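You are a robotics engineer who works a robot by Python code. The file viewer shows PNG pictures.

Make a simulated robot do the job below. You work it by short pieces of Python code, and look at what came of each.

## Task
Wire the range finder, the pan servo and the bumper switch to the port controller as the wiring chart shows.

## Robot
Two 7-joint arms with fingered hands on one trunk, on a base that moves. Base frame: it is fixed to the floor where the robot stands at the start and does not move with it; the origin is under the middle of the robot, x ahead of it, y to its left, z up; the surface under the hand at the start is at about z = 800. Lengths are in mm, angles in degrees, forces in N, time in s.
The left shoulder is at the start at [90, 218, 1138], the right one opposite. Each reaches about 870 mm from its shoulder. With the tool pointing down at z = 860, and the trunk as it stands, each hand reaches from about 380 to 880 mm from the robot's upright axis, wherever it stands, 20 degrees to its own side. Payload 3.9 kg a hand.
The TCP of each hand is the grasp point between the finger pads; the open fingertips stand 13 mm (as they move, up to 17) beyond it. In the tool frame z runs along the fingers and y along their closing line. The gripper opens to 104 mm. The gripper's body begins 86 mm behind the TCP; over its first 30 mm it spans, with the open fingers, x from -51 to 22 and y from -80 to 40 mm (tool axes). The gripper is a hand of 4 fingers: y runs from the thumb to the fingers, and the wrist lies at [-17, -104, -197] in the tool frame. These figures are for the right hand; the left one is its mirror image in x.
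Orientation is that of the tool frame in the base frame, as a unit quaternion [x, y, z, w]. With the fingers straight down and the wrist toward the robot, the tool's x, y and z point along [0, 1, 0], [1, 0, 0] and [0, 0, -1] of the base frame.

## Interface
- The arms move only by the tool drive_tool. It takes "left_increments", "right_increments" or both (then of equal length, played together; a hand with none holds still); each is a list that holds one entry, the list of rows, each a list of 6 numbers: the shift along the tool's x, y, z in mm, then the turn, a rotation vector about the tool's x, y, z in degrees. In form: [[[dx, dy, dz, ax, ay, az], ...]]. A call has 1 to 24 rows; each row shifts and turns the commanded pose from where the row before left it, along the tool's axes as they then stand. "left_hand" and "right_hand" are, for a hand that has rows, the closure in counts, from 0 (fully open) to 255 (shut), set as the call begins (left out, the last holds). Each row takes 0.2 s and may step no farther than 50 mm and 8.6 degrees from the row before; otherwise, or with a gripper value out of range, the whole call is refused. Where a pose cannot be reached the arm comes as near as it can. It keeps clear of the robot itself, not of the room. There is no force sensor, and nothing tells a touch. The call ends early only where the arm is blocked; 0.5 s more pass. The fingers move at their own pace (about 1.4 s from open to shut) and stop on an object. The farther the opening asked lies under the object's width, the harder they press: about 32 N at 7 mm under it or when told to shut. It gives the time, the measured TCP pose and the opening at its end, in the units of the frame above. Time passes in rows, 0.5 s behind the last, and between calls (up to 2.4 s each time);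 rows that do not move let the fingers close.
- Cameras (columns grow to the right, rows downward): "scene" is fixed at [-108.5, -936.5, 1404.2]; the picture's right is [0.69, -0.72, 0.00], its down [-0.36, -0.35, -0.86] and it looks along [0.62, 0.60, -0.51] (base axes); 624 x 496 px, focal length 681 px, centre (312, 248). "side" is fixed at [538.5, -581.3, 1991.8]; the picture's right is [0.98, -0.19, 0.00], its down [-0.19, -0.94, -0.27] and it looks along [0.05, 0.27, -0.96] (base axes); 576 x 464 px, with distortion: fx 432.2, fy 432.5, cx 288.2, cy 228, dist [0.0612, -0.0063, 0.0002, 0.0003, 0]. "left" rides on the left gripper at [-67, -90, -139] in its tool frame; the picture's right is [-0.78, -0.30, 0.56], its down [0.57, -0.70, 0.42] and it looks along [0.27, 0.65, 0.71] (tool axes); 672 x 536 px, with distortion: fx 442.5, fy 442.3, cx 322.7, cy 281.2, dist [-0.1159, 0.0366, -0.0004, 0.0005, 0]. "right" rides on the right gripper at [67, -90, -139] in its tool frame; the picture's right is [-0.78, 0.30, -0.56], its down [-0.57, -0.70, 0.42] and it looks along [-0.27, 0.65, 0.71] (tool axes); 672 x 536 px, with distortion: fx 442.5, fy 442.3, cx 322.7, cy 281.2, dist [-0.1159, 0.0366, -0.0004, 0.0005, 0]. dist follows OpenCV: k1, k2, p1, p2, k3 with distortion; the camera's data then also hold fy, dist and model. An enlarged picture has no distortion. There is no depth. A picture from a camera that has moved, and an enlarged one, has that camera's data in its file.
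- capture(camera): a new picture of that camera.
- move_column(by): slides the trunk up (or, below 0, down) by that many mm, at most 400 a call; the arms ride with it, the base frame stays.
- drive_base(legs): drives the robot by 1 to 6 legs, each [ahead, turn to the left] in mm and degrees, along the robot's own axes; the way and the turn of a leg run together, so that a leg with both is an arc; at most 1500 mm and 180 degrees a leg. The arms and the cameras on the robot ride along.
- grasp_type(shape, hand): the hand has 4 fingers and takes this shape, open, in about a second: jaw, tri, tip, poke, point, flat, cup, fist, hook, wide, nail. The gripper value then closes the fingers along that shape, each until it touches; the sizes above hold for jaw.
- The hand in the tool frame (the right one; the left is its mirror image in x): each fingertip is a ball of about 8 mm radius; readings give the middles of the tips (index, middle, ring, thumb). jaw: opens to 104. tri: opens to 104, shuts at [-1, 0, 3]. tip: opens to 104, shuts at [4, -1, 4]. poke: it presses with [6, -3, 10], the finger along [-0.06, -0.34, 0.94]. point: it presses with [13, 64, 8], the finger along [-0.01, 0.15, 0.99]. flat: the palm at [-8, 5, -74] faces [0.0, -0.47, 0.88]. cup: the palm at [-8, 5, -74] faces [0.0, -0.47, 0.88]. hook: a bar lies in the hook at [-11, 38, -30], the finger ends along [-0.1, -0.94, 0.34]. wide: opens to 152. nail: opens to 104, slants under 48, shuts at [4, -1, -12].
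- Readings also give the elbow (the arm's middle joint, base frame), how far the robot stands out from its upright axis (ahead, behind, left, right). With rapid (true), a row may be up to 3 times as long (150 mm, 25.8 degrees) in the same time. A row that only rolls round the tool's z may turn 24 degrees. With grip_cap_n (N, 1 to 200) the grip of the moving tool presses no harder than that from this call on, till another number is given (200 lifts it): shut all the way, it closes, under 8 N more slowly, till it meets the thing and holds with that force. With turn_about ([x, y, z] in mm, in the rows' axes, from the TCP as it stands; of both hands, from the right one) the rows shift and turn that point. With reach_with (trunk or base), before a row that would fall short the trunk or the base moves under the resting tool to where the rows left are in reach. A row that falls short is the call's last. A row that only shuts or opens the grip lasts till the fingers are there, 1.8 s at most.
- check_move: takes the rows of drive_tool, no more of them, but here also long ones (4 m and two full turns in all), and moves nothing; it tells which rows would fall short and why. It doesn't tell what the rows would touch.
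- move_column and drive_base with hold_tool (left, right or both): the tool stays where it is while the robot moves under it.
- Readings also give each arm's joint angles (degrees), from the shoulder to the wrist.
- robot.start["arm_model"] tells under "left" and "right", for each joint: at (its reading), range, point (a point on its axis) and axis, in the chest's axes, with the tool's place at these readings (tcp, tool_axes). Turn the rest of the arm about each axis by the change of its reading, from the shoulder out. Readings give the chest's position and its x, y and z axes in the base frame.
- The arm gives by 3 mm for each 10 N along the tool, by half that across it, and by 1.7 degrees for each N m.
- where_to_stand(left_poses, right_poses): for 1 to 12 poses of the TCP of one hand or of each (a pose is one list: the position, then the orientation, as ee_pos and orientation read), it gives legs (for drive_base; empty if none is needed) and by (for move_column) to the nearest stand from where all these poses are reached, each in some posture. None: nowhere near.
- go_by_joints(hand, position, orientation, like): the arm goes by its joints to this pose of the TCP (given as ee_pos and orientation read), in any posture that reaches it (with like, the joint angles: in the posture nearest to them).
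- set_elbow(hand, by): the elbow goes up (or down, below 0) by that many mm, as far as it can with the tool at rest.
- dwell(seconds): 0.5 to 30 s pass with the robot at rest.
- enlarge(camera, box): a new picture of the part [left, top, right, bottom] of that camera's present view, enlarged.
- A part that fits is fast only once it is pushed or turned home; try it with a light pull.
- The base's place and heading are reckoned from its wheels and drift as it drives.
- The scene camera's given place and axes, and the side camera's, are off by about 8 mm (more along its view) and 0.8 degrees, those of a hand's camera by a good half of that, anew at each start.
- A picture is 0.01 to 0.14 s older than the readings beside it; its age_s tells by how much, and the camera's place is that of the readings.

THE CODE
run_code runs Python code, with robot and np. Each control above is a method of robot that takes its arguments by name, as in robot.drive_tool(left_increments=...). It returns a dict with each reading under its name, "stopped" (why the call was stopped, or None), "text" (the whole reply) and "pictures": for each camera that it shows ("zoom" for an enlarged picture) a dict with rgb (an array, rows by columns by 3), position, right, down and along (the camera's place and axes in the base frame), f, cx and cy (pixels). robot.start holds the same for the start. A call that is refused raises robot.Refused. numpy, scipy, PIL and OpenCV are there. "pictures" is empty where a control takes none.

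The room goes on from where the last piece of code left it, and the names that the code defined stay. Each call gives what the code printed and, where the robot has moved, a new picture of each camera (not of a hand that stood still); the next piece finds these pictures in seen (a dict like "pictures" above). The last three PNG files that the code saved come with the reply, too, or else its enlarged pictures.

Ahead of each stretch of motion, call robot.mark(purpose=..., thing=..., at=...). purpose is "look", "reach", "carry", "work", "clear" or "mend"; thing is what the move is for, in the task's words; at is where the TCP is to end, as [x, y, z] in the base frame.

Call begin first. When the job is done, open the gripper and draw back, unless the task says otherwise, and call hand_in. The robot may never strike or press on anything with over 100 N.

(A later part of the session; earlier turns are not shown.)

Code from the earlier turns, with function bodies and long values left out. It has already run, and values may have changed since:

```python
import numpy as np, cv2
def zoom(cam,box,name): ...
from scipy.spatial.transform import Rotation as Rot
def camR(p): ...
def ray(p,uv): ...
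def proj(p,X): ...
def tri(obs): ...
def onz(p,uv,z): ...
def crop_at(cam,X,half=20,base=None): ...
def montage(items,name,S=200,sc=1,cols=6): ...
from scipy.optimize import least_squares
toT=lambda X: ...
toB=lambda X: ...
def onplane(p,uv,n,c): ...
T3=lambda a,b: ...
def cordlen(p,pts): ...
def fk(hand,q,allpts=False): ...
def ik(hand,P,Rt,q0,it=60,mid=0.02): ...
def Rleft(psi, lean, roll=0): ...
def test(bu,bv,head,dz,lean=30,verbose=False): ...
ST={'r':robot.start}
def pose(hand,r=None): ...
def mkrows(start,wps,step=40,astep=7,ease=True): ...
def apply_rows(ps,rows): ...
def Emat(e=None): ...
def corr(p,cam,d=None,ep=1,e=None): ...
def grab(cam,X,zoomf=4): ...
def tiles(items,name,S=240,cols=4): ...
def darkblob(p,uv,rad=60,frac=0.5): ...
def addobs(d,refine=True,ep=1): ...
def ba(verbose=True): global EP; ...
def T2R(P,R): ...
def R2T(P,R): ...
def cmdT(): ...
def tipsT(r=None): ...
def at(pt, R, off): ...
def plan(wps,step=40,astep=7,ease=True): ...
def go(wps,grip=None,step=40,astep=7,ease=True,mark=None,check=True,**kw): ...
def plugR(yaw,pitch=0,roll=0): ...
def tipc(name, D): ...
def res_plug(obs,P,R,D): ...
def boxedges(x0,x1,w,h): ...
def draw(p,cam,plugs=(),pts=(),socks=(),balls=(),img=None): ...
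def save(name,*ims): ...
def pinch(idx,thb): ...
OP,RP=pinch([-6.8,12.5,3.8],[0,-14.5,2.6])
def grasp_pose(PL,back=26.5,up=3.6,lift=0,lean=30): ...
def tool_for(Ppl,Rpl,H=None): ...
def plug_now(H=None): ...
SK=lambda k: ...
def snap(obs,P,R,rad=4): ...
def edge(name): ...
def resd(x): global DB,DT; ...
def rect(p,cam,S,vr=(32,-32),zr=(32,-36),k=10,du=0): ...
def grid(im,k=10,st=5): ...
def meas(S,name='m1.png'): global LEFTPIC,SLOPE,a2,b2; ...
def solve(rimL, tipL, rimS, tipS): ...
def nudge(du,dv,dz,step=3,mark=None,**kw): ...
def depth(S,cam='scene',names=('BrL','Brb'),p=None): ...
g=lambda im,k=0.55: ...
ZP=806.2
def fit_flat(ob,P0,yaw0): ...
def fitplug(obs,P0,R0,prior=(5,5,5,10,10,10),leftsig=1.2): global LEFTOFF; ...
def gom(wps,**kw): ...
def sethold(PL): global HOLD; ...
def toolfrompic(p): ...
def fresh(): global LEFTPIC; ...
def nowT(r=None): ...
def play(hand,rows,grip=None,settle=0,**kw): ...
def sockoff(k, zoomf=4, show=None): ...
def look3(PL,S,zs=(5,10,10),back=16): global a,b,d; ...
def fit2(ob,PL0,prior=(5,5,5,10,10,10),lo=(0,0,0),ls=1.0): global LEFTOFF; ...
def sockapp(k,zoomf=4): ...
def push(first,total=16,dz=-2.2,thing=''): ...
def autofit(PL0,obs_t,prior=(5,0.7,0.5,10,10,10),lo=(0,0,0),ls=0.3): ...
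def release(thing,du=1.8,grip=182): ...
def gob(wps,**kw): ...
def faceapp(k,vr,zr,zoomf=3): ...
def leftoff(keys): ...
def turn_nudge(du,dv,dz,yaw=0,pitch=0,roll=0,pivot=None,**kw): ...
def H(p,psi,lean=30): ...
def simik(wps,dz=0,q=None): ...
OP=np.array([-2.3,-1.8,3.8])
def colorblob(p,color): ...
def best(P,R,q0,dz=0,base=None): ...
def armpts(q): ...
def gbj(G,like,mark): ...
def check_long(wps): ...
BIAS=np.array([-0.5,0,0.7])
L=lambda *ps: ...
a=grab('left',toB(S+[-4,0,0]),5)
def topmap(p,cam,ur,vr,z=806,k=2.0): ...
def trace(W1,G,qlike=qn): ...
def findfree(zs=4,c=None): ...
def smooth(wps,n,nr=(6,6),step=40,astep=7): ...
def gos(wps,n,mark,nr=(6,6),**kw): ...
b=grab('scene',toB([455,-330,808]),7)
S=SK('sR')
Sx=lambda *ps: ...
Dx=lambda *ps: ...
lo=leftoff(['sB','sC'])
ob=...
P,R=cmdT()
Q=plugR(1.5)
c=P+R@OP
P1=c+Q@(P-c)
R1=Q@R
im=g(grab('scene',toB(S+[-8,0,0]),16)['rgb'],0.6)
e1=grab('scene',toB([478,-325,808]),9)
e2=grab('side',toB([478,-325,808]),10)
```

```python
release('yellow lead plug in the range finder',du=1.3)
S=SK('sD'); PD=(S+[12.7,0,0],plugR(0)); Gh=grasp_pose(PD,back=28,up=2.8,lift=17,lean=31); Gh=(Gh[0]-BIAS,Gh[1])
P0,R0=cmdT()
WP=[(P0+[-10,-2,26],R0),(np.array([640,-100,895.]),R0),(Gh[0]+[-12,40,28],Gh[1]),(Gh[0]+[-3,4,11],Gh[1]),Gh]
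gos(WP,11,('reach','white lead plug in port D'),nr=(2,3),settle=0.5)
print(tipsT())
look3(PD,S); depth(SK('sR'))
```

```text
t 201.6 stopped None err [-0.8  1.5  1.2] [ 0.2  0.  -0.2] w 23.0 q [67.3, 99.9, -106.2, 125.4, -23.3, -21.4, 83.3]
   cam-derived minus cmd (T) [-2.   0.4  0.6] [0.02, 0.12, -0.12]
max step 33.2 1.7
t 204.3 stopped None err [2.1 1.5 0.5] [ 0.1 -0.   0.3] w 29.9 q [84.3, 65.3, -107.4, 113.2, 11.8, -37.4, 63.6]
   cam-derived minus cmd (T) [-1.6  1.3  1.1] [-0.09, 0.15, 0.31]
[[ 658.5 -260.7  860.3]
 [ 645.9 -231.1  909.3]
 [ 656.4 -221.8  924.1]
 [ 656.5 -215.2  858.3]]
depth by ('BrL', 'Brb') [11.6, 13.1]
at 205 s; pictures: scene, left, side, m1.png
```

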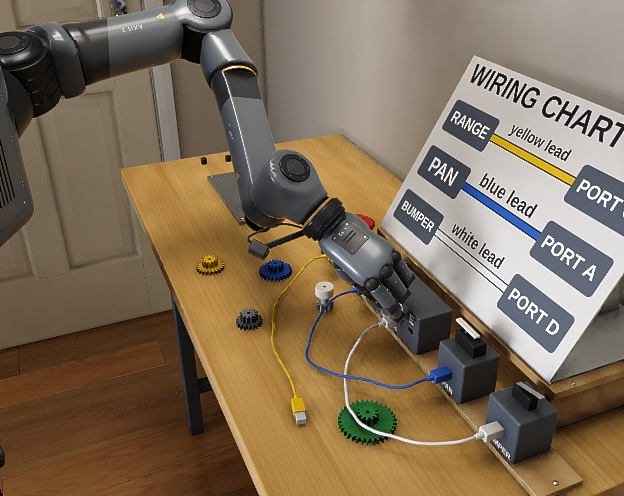

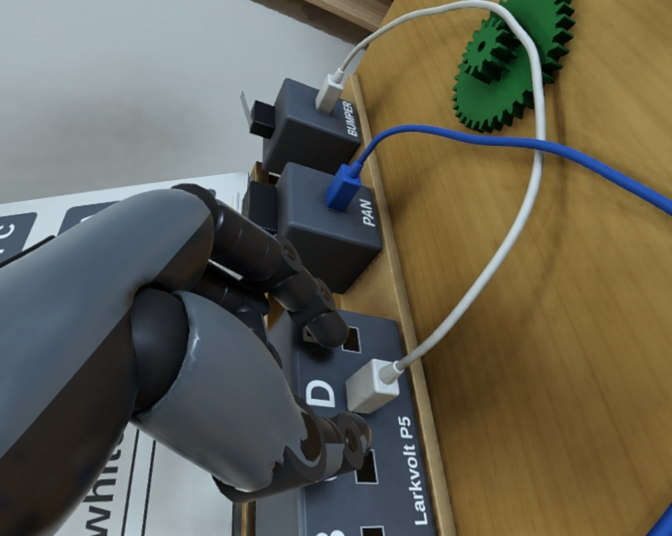

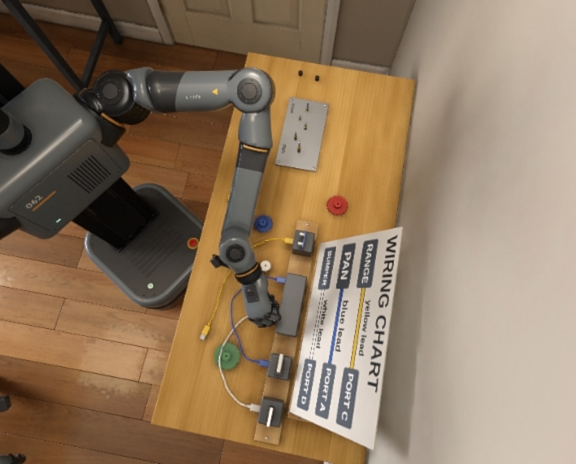

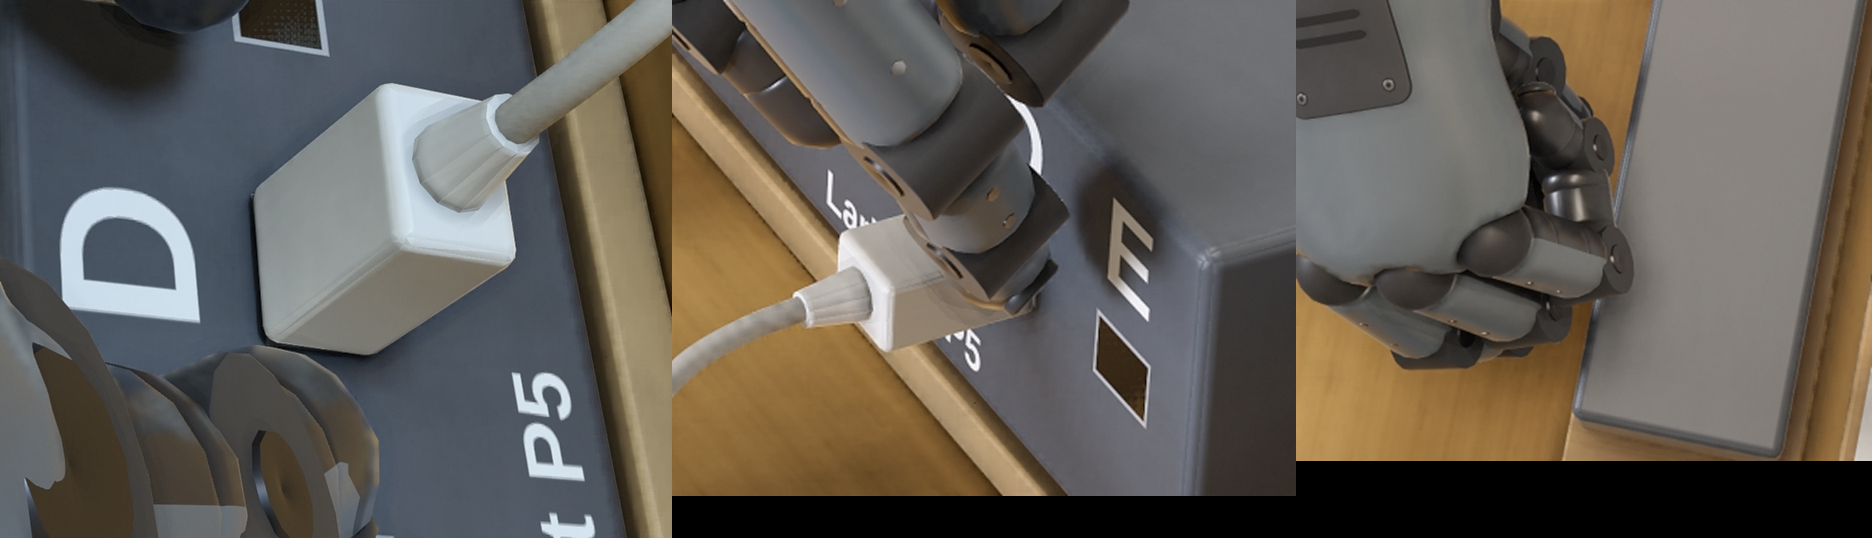

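```python
lo=leftoff(['sE',('sP',(14,-10),(-18,-28)),('sU',(24,0),(-18,-28))])
ob=[('left',a,{'BtR':[(280,168),(355,105)],'Bft':[(257,220),(264,310)],'BrR':[(405,85),(465,97)],'Brb':[(509,200),(514,245)],'BbL':[(490,280),(400,338)],'BfL':[(300,347),(350,353)]}),
    ('scene',b,{'Brb':Sx((868,335),(877,345)),'BrL':Sx((839,245),(838,265)),'BbR':Sx((905,347),(950,335),(1015,317)),'BtL':Sx((860,226),(895,217))})]
PL=fit2(ob,PD,prior=(5,.5,.4,3,10,10),lo=lo,ls=0.7)
```

```text
sE -0.65 0.65 score 0.76
('sP', (14, -10), (-18, -28)) -0.4 0.9 score 0.99
('sU', (24, 0), (-18, -28)) 0.1 1.0 score 0.96
leftoff [-0.64, 1.09, -0.4]
P [688.98, -238.45, 839.62] yaw,pitchup,roll 0.0 0.6 1.8 leftoff [0.61, -0.53, -0.21] sd [0.23, 0.37, 0.29, 0.88, 0.48, 0.47] res []
P [689.04, -238.16, 839.94] yaw,pitchup,roll 0.1 1.4 1.6 leftoff [0.42, -0.13, -0.17] sd [0.24, 0.4, 0.34, 0.81, 0.49, 0.43] res []
rel. socket [13.   0.3  0.3]
at 205 s; pictures: fit.png
```

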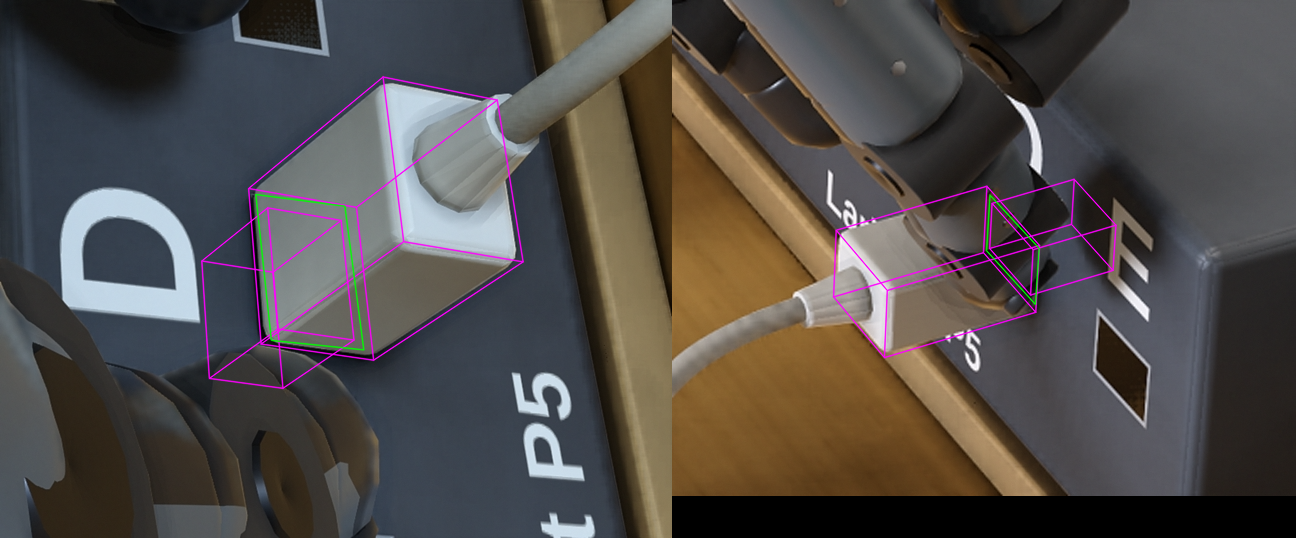

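```python
Gd=grasp_pose((PL[0]+[0,0.5,0],plugR(0)),back=27.5,up=3.0,lean=31)
gom([Gd],step=10,mark=('reach','white lead plug in port D'))
play('left',[[0]*6],grip=255,grip_cap_n=22)
r=nudge(6,-0.5,-0.7,step=3,mark=('work','white lead plug into port D'),settle=0.5)
print('cmd',cmdT()[0],'now',nowT()[0])
im=g(grab('scene',toB(S+[-8,0,0]),16)['rgb'],0.6); a=grab('left',toB(S+[-4,0,0]),5); depth(S); save('m1.png',im,g(a['rgb'],0.7))
```

```text
cmd-true [ 1.8 -2.3 -0.6]
t 205.6 stopped None err [0.2 0.4 0.1] [ 0.   0.3 -0. ] w 29.9 q [81.8, 63.7, -106.7, 110.8, 9.5, -36.4, 64.3]
   cam-derived minus cmd (T) [-1.5 -0.3  0.1] [-0.14, 0.26, -0.02]
n 2 tips tool [-9.0, 20.9, 3.8] [-0.3, -23.9, 2.6] | T index [ 660.4 -263.9  842.8] thumb [ 658.9 -218.3  840.9] mid [ 659.6 -241.1  841.9]
t 207.3 stopped None err [ 1.4  0.6 -0.2] [-0.1  0.3  0. ] w 8.8 q [81.7, 63.8, -106.7, 110.9, 9.3, -36.5, 64.4]
   cam-derived minus cmd (T) [-0.7  1.   1.3] [-0.27, 0.27, 0.16]
t 208.3 stopped None err [-4.4  1.7  0.9] [ 0.1  0.5 -0. ] w 8.8 q [81.7, 63.5, -106.6, 110.3, 9.8, -36.0, 64.2]
   cam-derived minus cmd (T) [-5.6  0.1  2.4] [-0.26, 0.44, 0.14]
n 3 tips tool [-6.7, 7.4, 4.5] [0.8, -15.9, 2.1] | T index [ 662.  -250.3  842.8] thumb [ 662.8 -225.8  844.7] mid [ 662.4 -238.1  843.8]
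plug by reading [16.2 -4.3  2.2]
cmd [ 669.6 -241.4  846.3] now [ 664.  -241.3  848.7]
depth by ('BrL', 'Brb') [13.0, 12.9]
at 209 s; pictures: scene, left, side, m1.png
```

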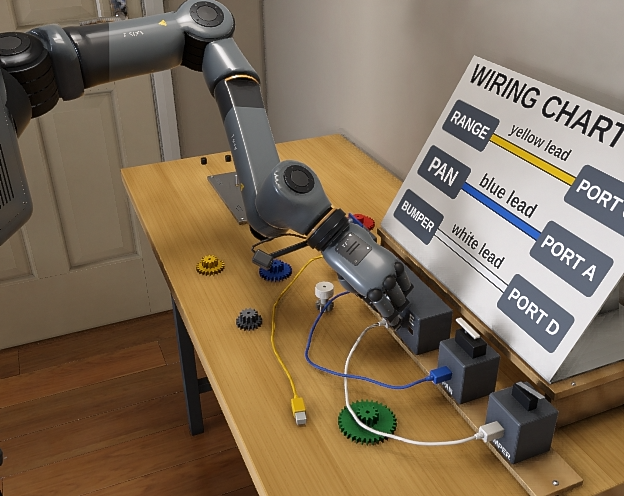

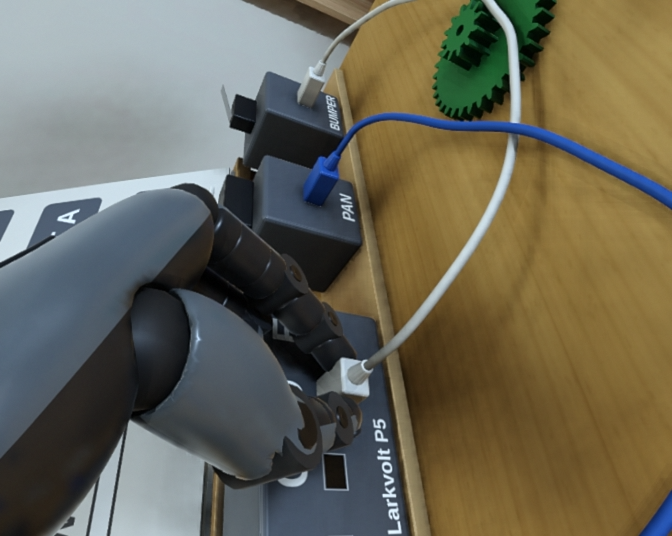

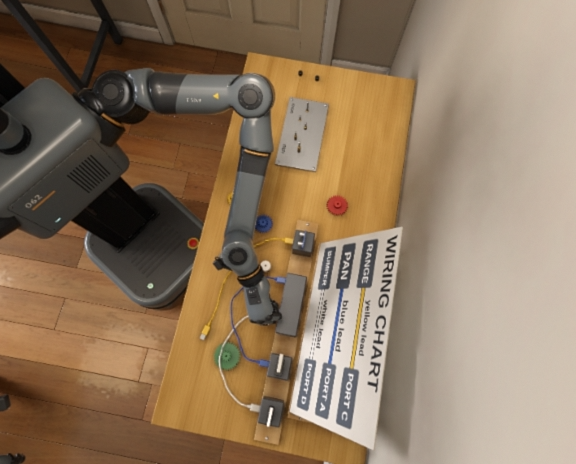

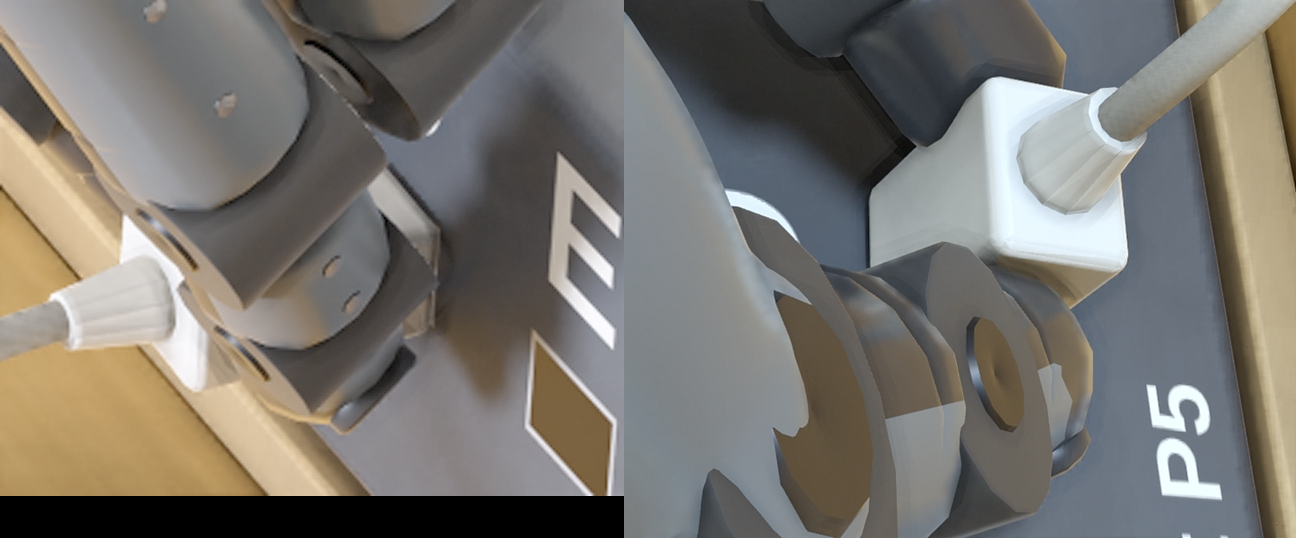

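```python
lo=leftoff(['sC',('sP',(14,-10),(-18,-28)),('sU',(24,0),(-18,-28))])
bb=grab('scene',toB(S+[-8,0,0]),16)
Ax=lambda *ps:[(x-624,y) for x,y in ps]
ob=[('left',a,{'BtR':Ax((885,174),(905,156),(965,99)),'Bft':Ax((869,205),(870,255)),'BrR':Ax((1010,78),(1070,91)),'Brb':Ax((1123,195),(1127,250)),'BbL':Ax((1110,278),(1080,300))}),
    ('scene',bb,{'BrL':[(123,225),(121,250)],'Brb':[(165,358),(183,380)],'BbR':[(210,388),(230,383),(415,335)]})]
PL=fit2(ob,(S+[13,0,0],plugR(0)),prior=(5,.5,.4,3,10,10),lo=lo,ls=0.6)
ims=[g(grab('scene',toB(SK(k)+[0,-5,0]),30)['rgb'],0.7) for k in('sD','sP','sU')]; save('m1.png',*ims)
```

```text
sC -0.3 1.05 score 0.93
('sP', (14, -10), (-18, -28)) 0.6 1.5 score 0.99
('sU', (24, 0), (-18, -28)) 1.4 1.7 score 0.96
leftoff [-1.08, 0.63, -0.73]
P [689.31, -238.57, 839.74] yaw,pitchup,roll -0.9 0.2 1.9 leftoff [0.3, 0.25, 0.03] sd [0.22, 0.35, 0.29, 0.98, 0.46, 0.49] res []
P [689.13, -238.61, 839.77] yaw,pitchup,roll -0.7 0.2 2.1 leftoff [0.26, 0.0, 0.02] sd [0.21, 0.34, 0.28, 0.95, 0.45, 0.49] res []
rel. socket [13.1 -0.2  0.1]
at 209 s; pictures: fit.png, m1.png
```

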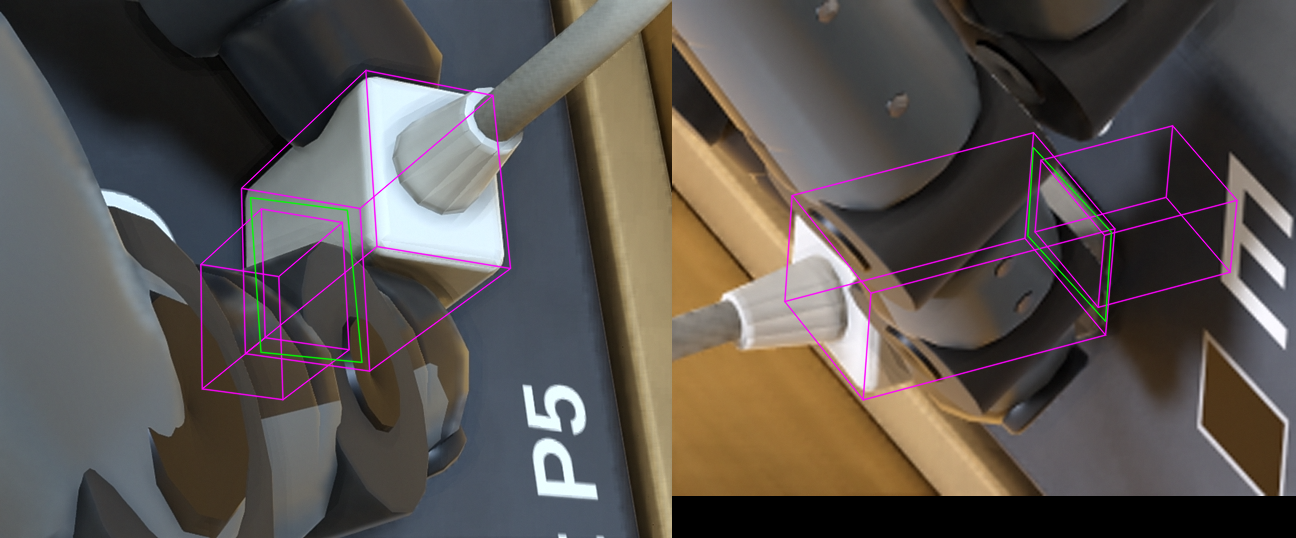

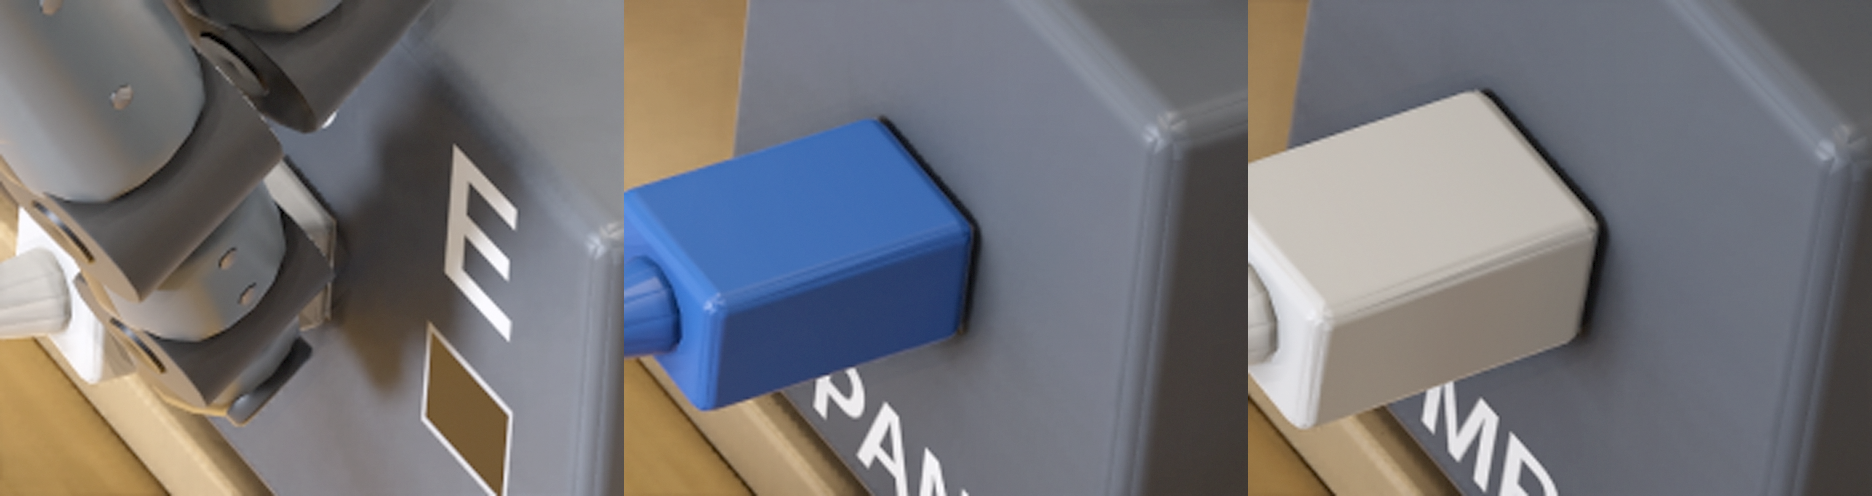

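```python
r=nudge(-7.8,0.4,0.9,step=3,mark=('work','white lead plug in port D, light pull'),settle=0.5)
print('cmd',cmdT()[0],'now',nowT()[0]); depth(S)
q=corr(e2,'side'); tp=toT(onz(q,(322,291),810)); rr=toT(onz(q,(385,160),812)); yw=np.degrees(np.arctan2(*(tp-rr)[[1,0]])); print(tp,rr,yw)
Y2=(np.array([tp[0],tp[1],ZP]),plugR(yw))
e1=grab('scene',toB([478,-325,808]),9); e2=grab('side',toB([478,-325,808]),10)
save('m1.png',g(grab('scene',toB(S+[-8,0,0]),16)['rgb'],0.6),draw(e1,'scene',[Y2]),draw(e2,'side',[Y2]))
Gy=grasp_pose(Y2,back=27.5,up=3.6,lift=24,lean=31)
WPy=[(cmdT()[0]+[-10,0,28],cmdT()[1]),H((615,-245,910),-15,31),H((560,-265,915),-50,31),H((505,-290,880),-85,31),Gy]
simik(WPy); check_long(WPy)
```

```text
t 209.7 stopped None err [ 0.6 -0.2  1.6] [-0.1  0.2  0.2] w 8.3 q [81.5, 63.9, -106.4, 111.1, 9.2, -36.8, 64.3]
   cam-derived minus cmd (T) [0.6 1.5 1.6] [-0.21, 0.27, 0.26]
n 3 tips tool [-7.1, 8.4, 4.6] [2.5, -15.4, 1.6] | T index [ 660.5 -249.6  842.8] thumb [ 662.5 -224.1  846.2] mid [ 661.5 -236.9  844.5]
plug by reading [14.7 -2.5  2.4]
cmd [ 661.8 -241.   847.2] now [ 662.5 -239.6  848.9]
depth by ('BrL', 'Brb') [12.7, 12.8]
[ 488.7 -336.3  810. ] [ 497.2 -300.6  812. ] -103.35259146080098
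[ 652. -241.  875.] [ 62.  64. -80. 116.  19. -47.  42.] 0.0 28 elbow [ 531.  217. 1093.]
[ 615. -246.  915.] [ 60.  69. -72. 123.  32. -40.  23.] 0.0 21 elbow [ 524.  240. 1101.]
[ 559. -266.  920.] [ 67.  70. -70. 122.  91. -29. -43.] 0.0 22 elbow [ 528.  235. 1129.]
[ 504. -290.  885.] [ 47.  42. -40. 103. 105. -70. -87.] 0.0 41 elbow [510. 161. 996.]
[ 494. -310.  838.] [  52.   31.  -43.   84.  109.  -84. -108.] 0.0 31 elbow [504.  98. 991.]
every row is in reach
left fingertips at the last pose, as now bent (base frame): [[328.0, -471.0, 833.0], [353.0, -466.0, 893.0], [352.0, -480.0, 908.0], [347.0, -488.0, 835.0]]
at 210 s; pictures: scene, side, m1.png
```

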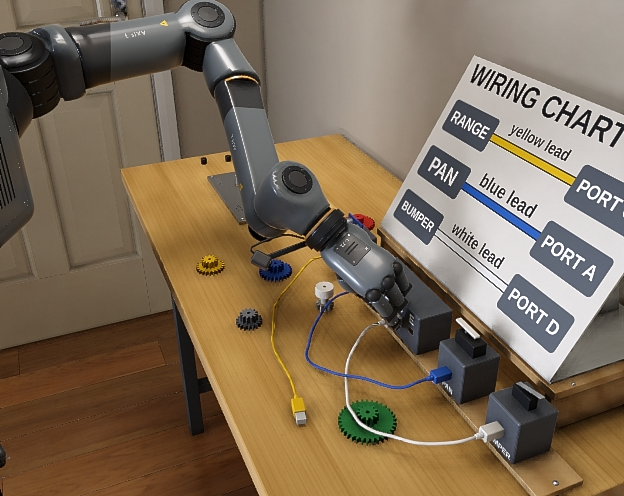

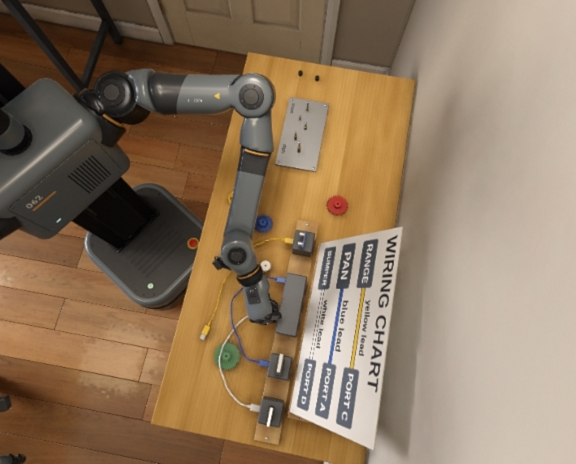

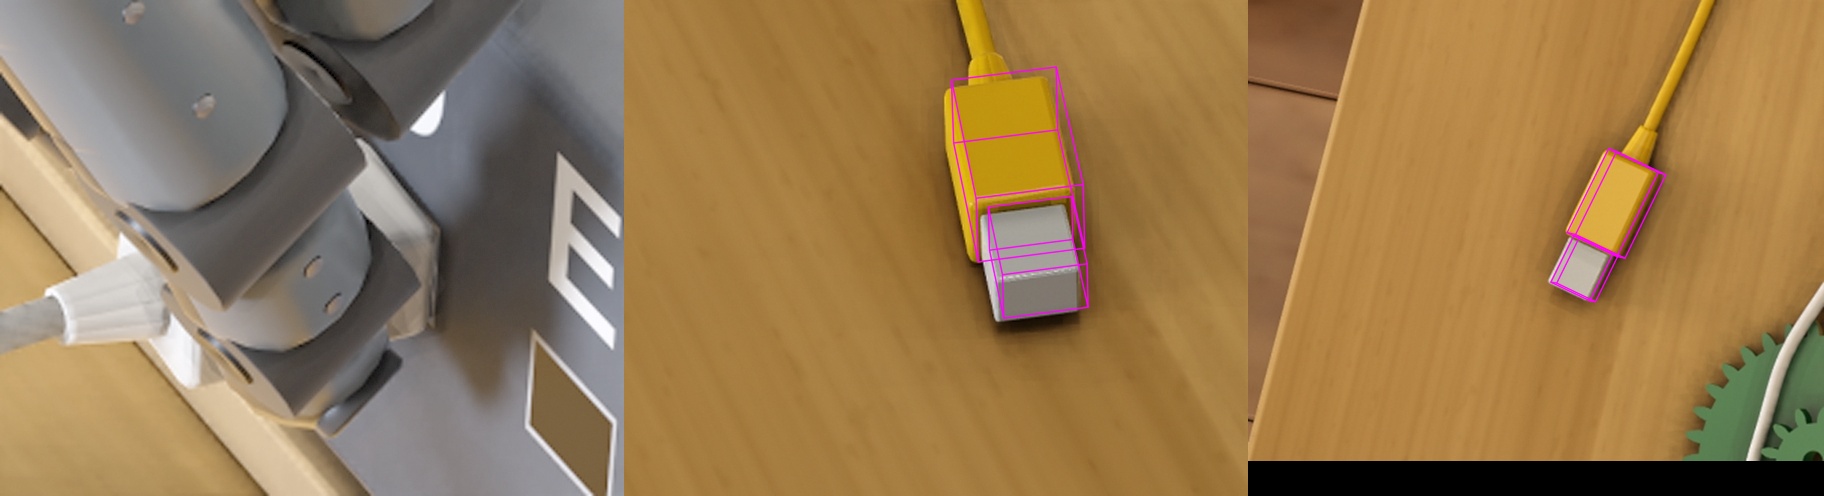

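```python
for q in ([60,69,-72,123,32,-40,23],[67,70,-70,122,91,-29,-43],[47,42,-40,103,105,-70,-87],[52,31,-43,84,109,-84,-108],best(*grasp_pose(Y2,27.5,3.6,0,31),[61,40,-62,89,124,-75,-116])[0]):
    print(q,{k:v.round().astype(int).tolist() for k,v in armpts(np.array(q,float)).items()})
```

```text
[60, 69, -72, 123, 32, -40, 23] {'tcp': [622, -242, 914], 'elbow': [524, 242, 1103], 'wrist': [545, -107, 1074], 'hubp': [488, -86, 1014], 'hubm': [602, -127, 1134], 'cam': [500, -133, 986]}
[67, 70, -70, 122, 91, -29, -43] {'tcp': [555, -265, 918], 'elbow': [528, 234, 1130], 'wrist': [576, -112, 1079], 'hubp': [492, -102, 1086], 'hubm': [660, -121, 1071], 'cam': [523, -105, 991]}
[47, 42, -40, 103, 105, -70, -87] {'tcp': [503, -292, 884], 'elbow': [511, 159, 996], 'wrist': [608, -177, 1044], 'hubp': [542, -165, 1097], 'hubm': [673, -188, 991], 'cam': [567, -142, 956]}
[52, 31, -43, 84, 109, -84, -108] {'tcp': [497, -309, 838], 'elbow': [504, 98, 990], 'wrist': [632, -231, 997], 'hubp': [577, -227, 1063], 'hubm': [686, -234, 932], 'cam': [604, -186, 910]}
[  61.   37.  -60.   81.  123.  -74. -115.] {'tcp': [495, -305, 811], 'elbow': [524, 100, 1034], 'wrist': [632, -229, 971], 'hubp': [581, -237, 1039], 'hubm': [683, -222, 903], 'cam': [604, -183, 884]}
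at 210 s; pictures: none, as the robot has not moved
```

```python
qnow=np.array(ST['r']['left_joint angles']); ap=armpts(qnow); print({k:v.round().tolist() for k,v in ap.items()})
z1=grab('scene',toB(ap['wrist']),3); z2=grab('side',toB(ap['wrist']),4)
pts=[ap['wrist'],ap['hubp'],ap['hubm']]
save('m1.png',draw(z1,'scene',pts=pts),draw(z2,'side',pts=pts))
r=ST['r']; C=np.array(r['chest position']); A=np.array(r['chest axes']).T
def swivel(G,q0,q1s):
    p,Rr=T2R(*G); p=A.T@(p-C); Rr=A.T@Rr; q=np.array(q0,float)
    for q3 in q1s:
        def f(x):
            pp,RR=fk('left',x); return np.r_[(pp-p)/10,Rot.from_matrix(RR@Rr.T).as_rotvec()*20,(x[2]-q3)/5]
        q=least_squares(f,q).x; ap=armpts(q); print(q.round(),'elbow',ap['elbow'].round(),'wrist',ap['wrist'].round(),'hubm',ap['hubm'].round(),'hubp',ap['hubp'].round())
for ln in (31,26):
    print(ln); swivel(grasp_pose(Y2,27.5,3.6,0,ln),[52,31,-43,84,109,-84,-108],[-40,-55,-70,-85,-100,-115])
```

```text
{'tcp': [662.0, -239.0, 848.0], 'elbow': [539.0, 191.0, 1154.0], 'wrist': [556.0, -124.0, 1008.0], 'hubp': [538.0, -76.0, 940.0], 'hubm': [574.0, -173.0, 1075.0], 'cam': [518.0, -161.0, 920.0]}
31
[  48.   27.  -40.   82.  103.  -86. -109.] elbow [490.  92. 969.] wrist [ 629. -232.  974.] hubm [ 683. -234.  909.] hubp [ 575. -230. 1040.]
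[  58.   35.  -55.   82.  118.  -76. -114.] elbow [ 518.   99. 1018.] wrist [ 629. -232.  974.] hubm [ 682. -228.  907.] hubp [ 577. -236. 1041.]
[  68.   39.  -70.   80.  132.  -69. -120.] elbow [ 533.   93. 1068.] wrist [ 629. -232.  974.] hubm [ 678. -220.  906.] hubp [ 580. -244. 1042.]
[  79.   40.  -85.   78.  147.  -64. -128.] elbow [ 537.   76. 1114.] wrist [ 629. -232.  974.] hubm [ 674. -209.  905.] hubp [ 585. -255. 1043.]
[  90.   37. -100.   75.  164.  -61. -137.] elbow [ 531.   51. 1154.] wrist [ 629. -232.  974.] hubm [ 667. -197.  906.] hubp [ 592. -267. 1042.]
[  99.   32. -115.   71.  182.  -62. -147.] elbow [ 516.   20. 1185.] wrist [ 629. -232.  974.] hubm [ 658. -185.  909.] hubp [ 600. -279. 1039.]
26
[  50.   25.  -40.   81.  100.  -89. -105.] elbow [489.  78. 971.] wrist [ 626. -246.  983.] hubm [ 683. -248.  920.] hubp [ 569. -244. 1046.]
[  59.   33.  -55.   80.  115.  -79. -109.] elbow [ 517.   87. 1021.] wrist [ 626. -246.  983.] hubm [ 682. -244.  919.] hubp [ 570. -249. 1047.]
[  70.   37.  -70.   79.  129.  -71. -114.] elbow [ 532.   81. 1070.] wrist [ 626. -246.  983.] hubm [ 679. -236.  917.] hubp [ 573. -257. 1048.]
[  80.   38.  -85.   77.  144.  -66. -122.] elbow [ 535.   65. 1116.] wrist [ 626. -246.  983.] hubm [ 675. -225.  917.] hubp [ 577. -268. 1049.]
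[  91.   35. -100.   73.  161.  -63. -131.] elbow [ 528.   40. 1157.] wrist [ 626. -246.  983.] hubm [ 669. -213.  918.] hubp [ 583. -280. 1048.]
[ 100.   30. -115.   69.  179.  -63. -141.] elbow [ 511.   10. 1188.] wrist [ 626. -246.  983.] hubm [ 661. -201.  920.] hubp [ 591. -292. 1045.]
at 210 s; pictures: m1.png
```

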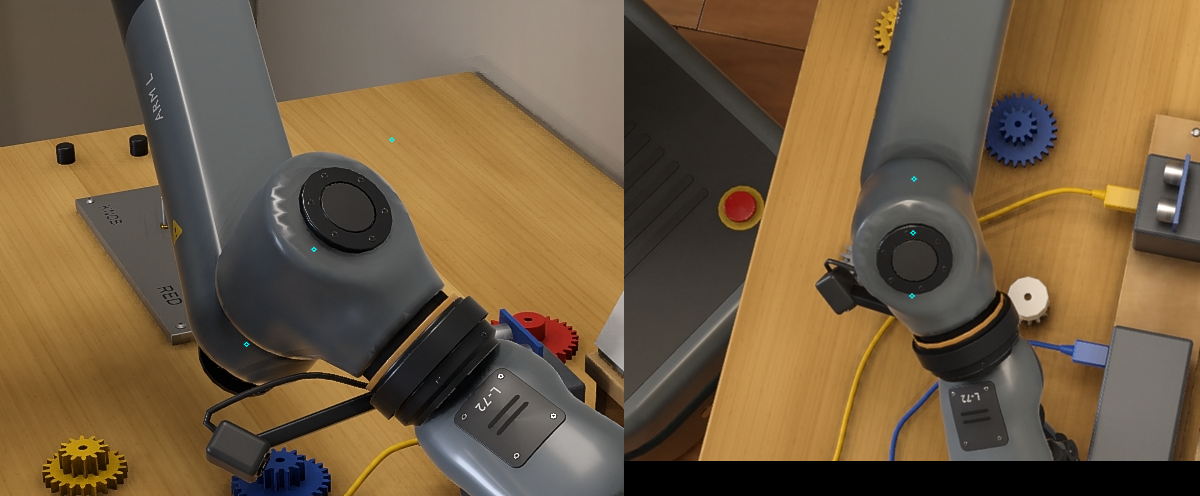

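```python
release('white lead plug in port D',du=1.8)
Y2=(Y2[0]+[-0.7,-0.3,0],Y2[1])
Gy=grasp_pose(Y2,back=27.5,up=3.6,lift=24,lean=31); Gy=(Gy[0]-BIAS,Gy[1])
WPy=[(cmdT()[0]+[-10,0,26],cmdT()[1]),H((615,-245,903),-15,31),H((560,-268,903),-52,31),H((508,-296,872),-88,31),Gy]
gos(WPy,21,('reach','yellow lead, second plug'),nr=(2,3),settle=0.5)
look3(Y2,S,zs=(4,9,10)); depth(SK('sD'))
```

```text
t 211.2 stopped None err [-1.6  0.6  1.2] [ 0.   0.2 -0. ] w 24.2 q [81.5, 63.8, -106.5, 110.9, 9.3, -36.5, 64.2]
   cam-derived minus cmd (T) [-2.1  0.9  0.9] [-0.13, 0.24, 0.07]
max step 24.7 5.8
t 215.7 stopped None err [-0.5  0.7 -2.3] [ 0.  -0.2 -0.3] w 30.2 q [93.8, 37.8, -123.4, 74.2, 4.2, 61.6, 20.0]
   cam-derived minus cmd (T) [-1.7  1.  -0.6] [0.04, -0.13, -0.09]
depth by ('BrL', 'Brb') [12.8, 12.8]
at 216 s; pictures: scene, left, side, m1.png
```

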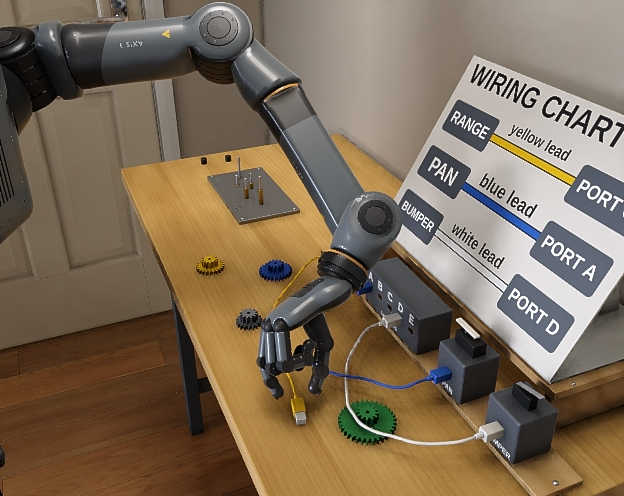

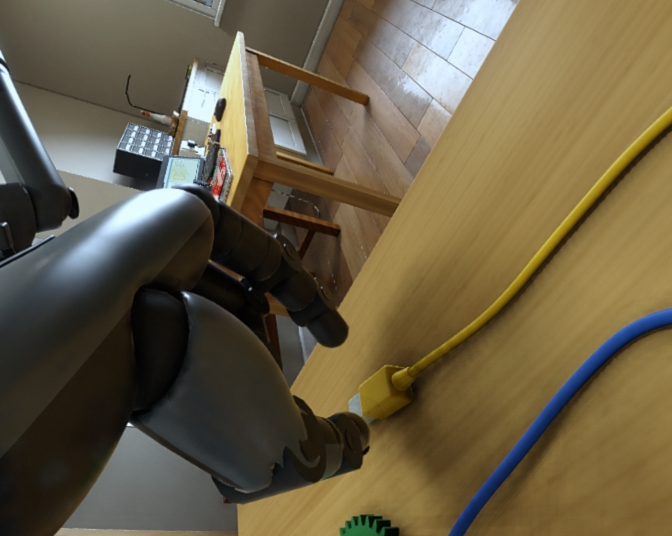

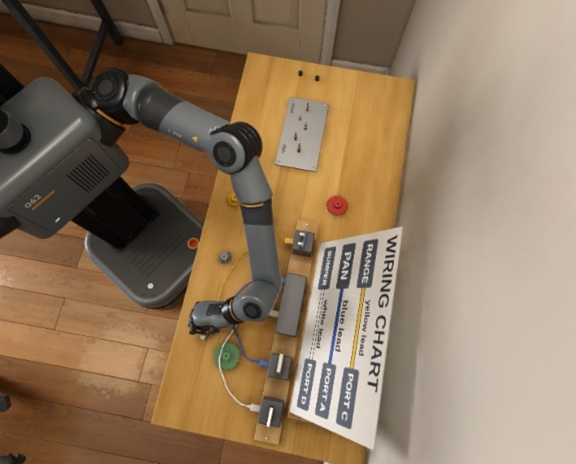

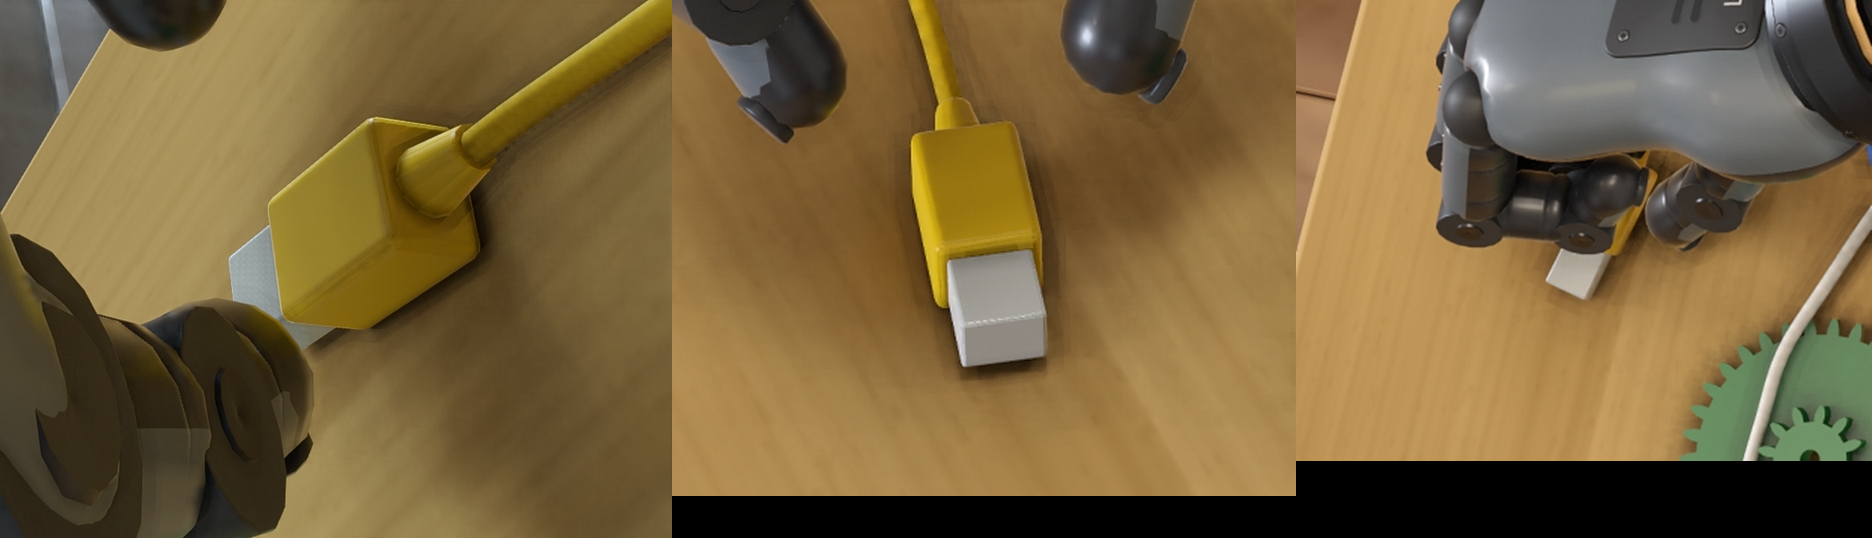

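```python
qnow=np.array(ST['r']['left_joint angles']); ap=armpts(qnow); print({k:v.round().tolist() for k,v in ap.items()})
ob=[('left',a,{'BtR':[(288,186),(350,135)],'Bft':[(271,225),(280,300)],'BfL':[(305,324),(350,328)],'BbL':[(395,315),(460,269)],'Brb':[(475,215),(479,240)],'BrR':[(395,120),(435,125)],'TtR':[(240,249),(262,232)],'Tft':[(230,270),(232,292)]}),
    ('scene',b,{'Tfb':Sx((975,365),(1035,358)),'TfL':Sx((1046,325),(1046,350)),'Brt':Sx((925,131),(1000,123)),'BtL':Sx((1022,145),(1037,215)),'BbR':Sx((917,215),(931,285))})]
PL=fit2(ob,Y2,prior=(5,5,0.15,0.3,0.3,10),lo=(0,0,0),ls=1.0)
z1=grab('scene',toB(ap['wrist']+[0,0,-60]),3); z2=grab('side',toB(ap['wrist']),4)
pts=[ap['wrist'],ap['hubp'],ap['hubm']]
save('m1.png',draw(z1,'scene',pts=pts),draw(z2,'side',pts=pts))
```

```text
{'tcp': [493.0, -309.0, 837.0], 'elbow': [531.0, 54.0, 1171.0], 'wrist': [628.0, -232.0, 997.0], 'hubp': [645.0, -172.0, 939.0], 'hubm': [611.0, -292.0, 1055.0], 'cam': [601.0, -186.0, 909.0]}
P [487.38, -336.89, 806.21] yaw,pitchup,roll -103.3 0.1 -0.1 leftoff [0.37, -0.02, -0.39] sd [0.14, 0.21, 0.15, 0.22, 0.28, 0.25] res [('le:BbL', 2.2)]
P [487.35, -336.76, 806.23] yaw,pitchup,roll -103.3 0.1 -0.1 leftoff [0.48, 0.09, -0.48] sd [0.16, 0.21, 0.15, 0.22, 0.28, 0.25] res [('sc:TfL', -1.5)]
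rel. socket [-188.7  -98.4  -33.4]
at 216 s; pictures: fit.png, m1.png
```

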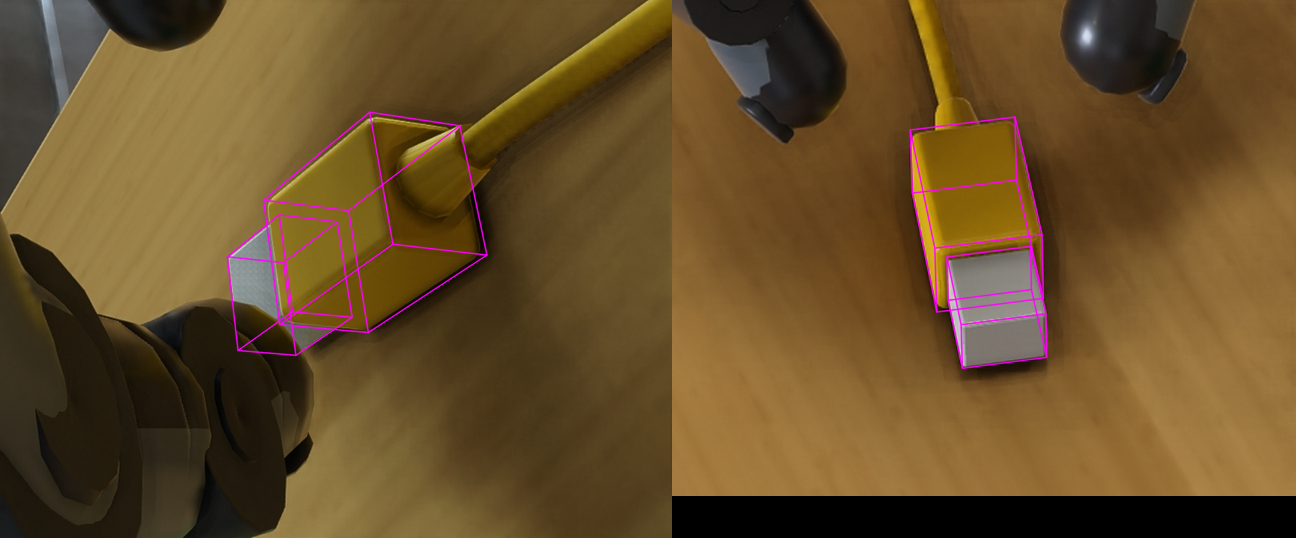

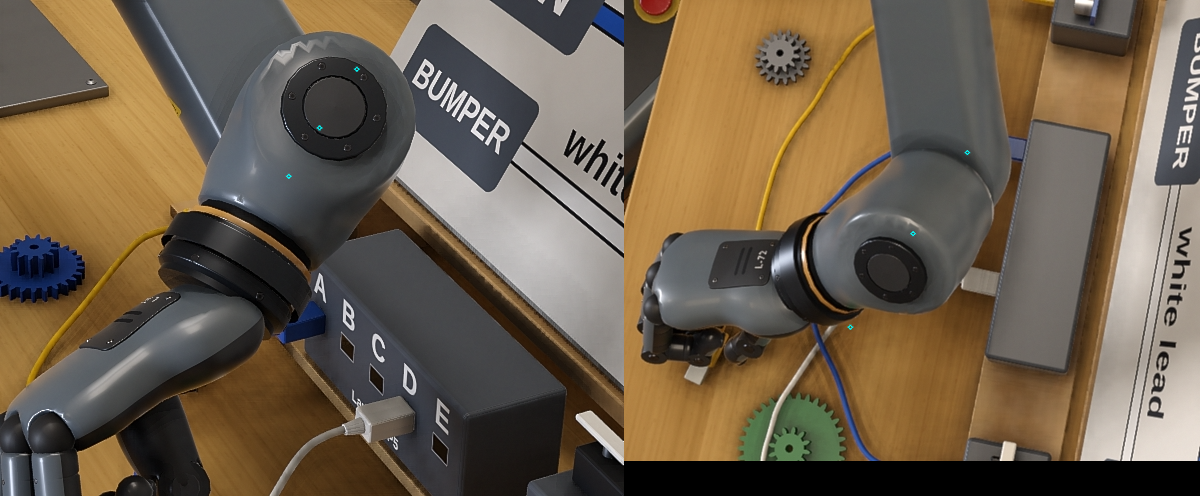

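```python
Y2=PL; ax=Y2[1][:,0]; lf=np.array([-ax[1],ax[0],0]); psi=np.degrees(np.arctan2(ax[1],ax[0]))
pt=Y2[0]-31*ax+0.6*lf+[0,0,4.0]
Gg=at(pt,Rleft(psi+4,33,-6)@RP.T,OP)
for nm,t in(('index',[-8,9.5,4.2]),('thumb',[2.0,-14.5,2.6])): print(nm,Y2[1].T@(Gg[0]+Gg[1]@np.array(t)-Y2[0]))
gom([Gg],step=9,astep=3,mark=('reach','yellow lead, second plug'))
r=play('left',[[0]*6],grip=255,grip_cap_n=15,settle=0.5)
print(r['left_fingertips'],[Y2[1].T@(t-Y2[0]) for t in tipsT()[[0,3]]])
look3(Y2,S,zs=(4,7,10))
```

```text
index [-32.5 -12.    3.9]
thumb [-31.4  14.    3.7]
cmd-true [ 1.2 -1.1  1.1]
t 217.3 stopped None err [1.3 1.5 2.3] [-0.2  0.1  0.1] w 29.4 q [88.0, 37.8, -121.6, 71.4, 8.2, 62.9, 18.9]
   cam-derived minus cmd (T) [0.2 1.3 3. ] [-0.24, -0.02, 0.26]
n 3 tips tool [-9.3, 22.1, 4.5] [2.0, -22.3, 1.5] | T index [ 472.2 -301.7  816.6] thumb [ 517.4 -308.4  812.7] mid [ 494.8 -305.   814.7]
t 218.6 stopped None err [ 0.7 -0.   0.9] [-0.   0.2  0.2] w 9.5 q [87.8, 37.8, -121.6, 71.4, 8.2, 62.9, 18.9]
   cam-derived minus cmd (T) [-0.6  1.5  2. ] [-0.14, 0.07, 0.1]
[[-7.4, 10.2, 3.9], [10.9, -3.0, -52.0], [30.1, -7.8, -59.9], [2.1, -14.0, 3.4]] [array([-32.4, -11.9,   7.7]), array([-31.2,  14.1,   6.3])]
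at 219 s; pictures: scene, left, side, m1.png
```

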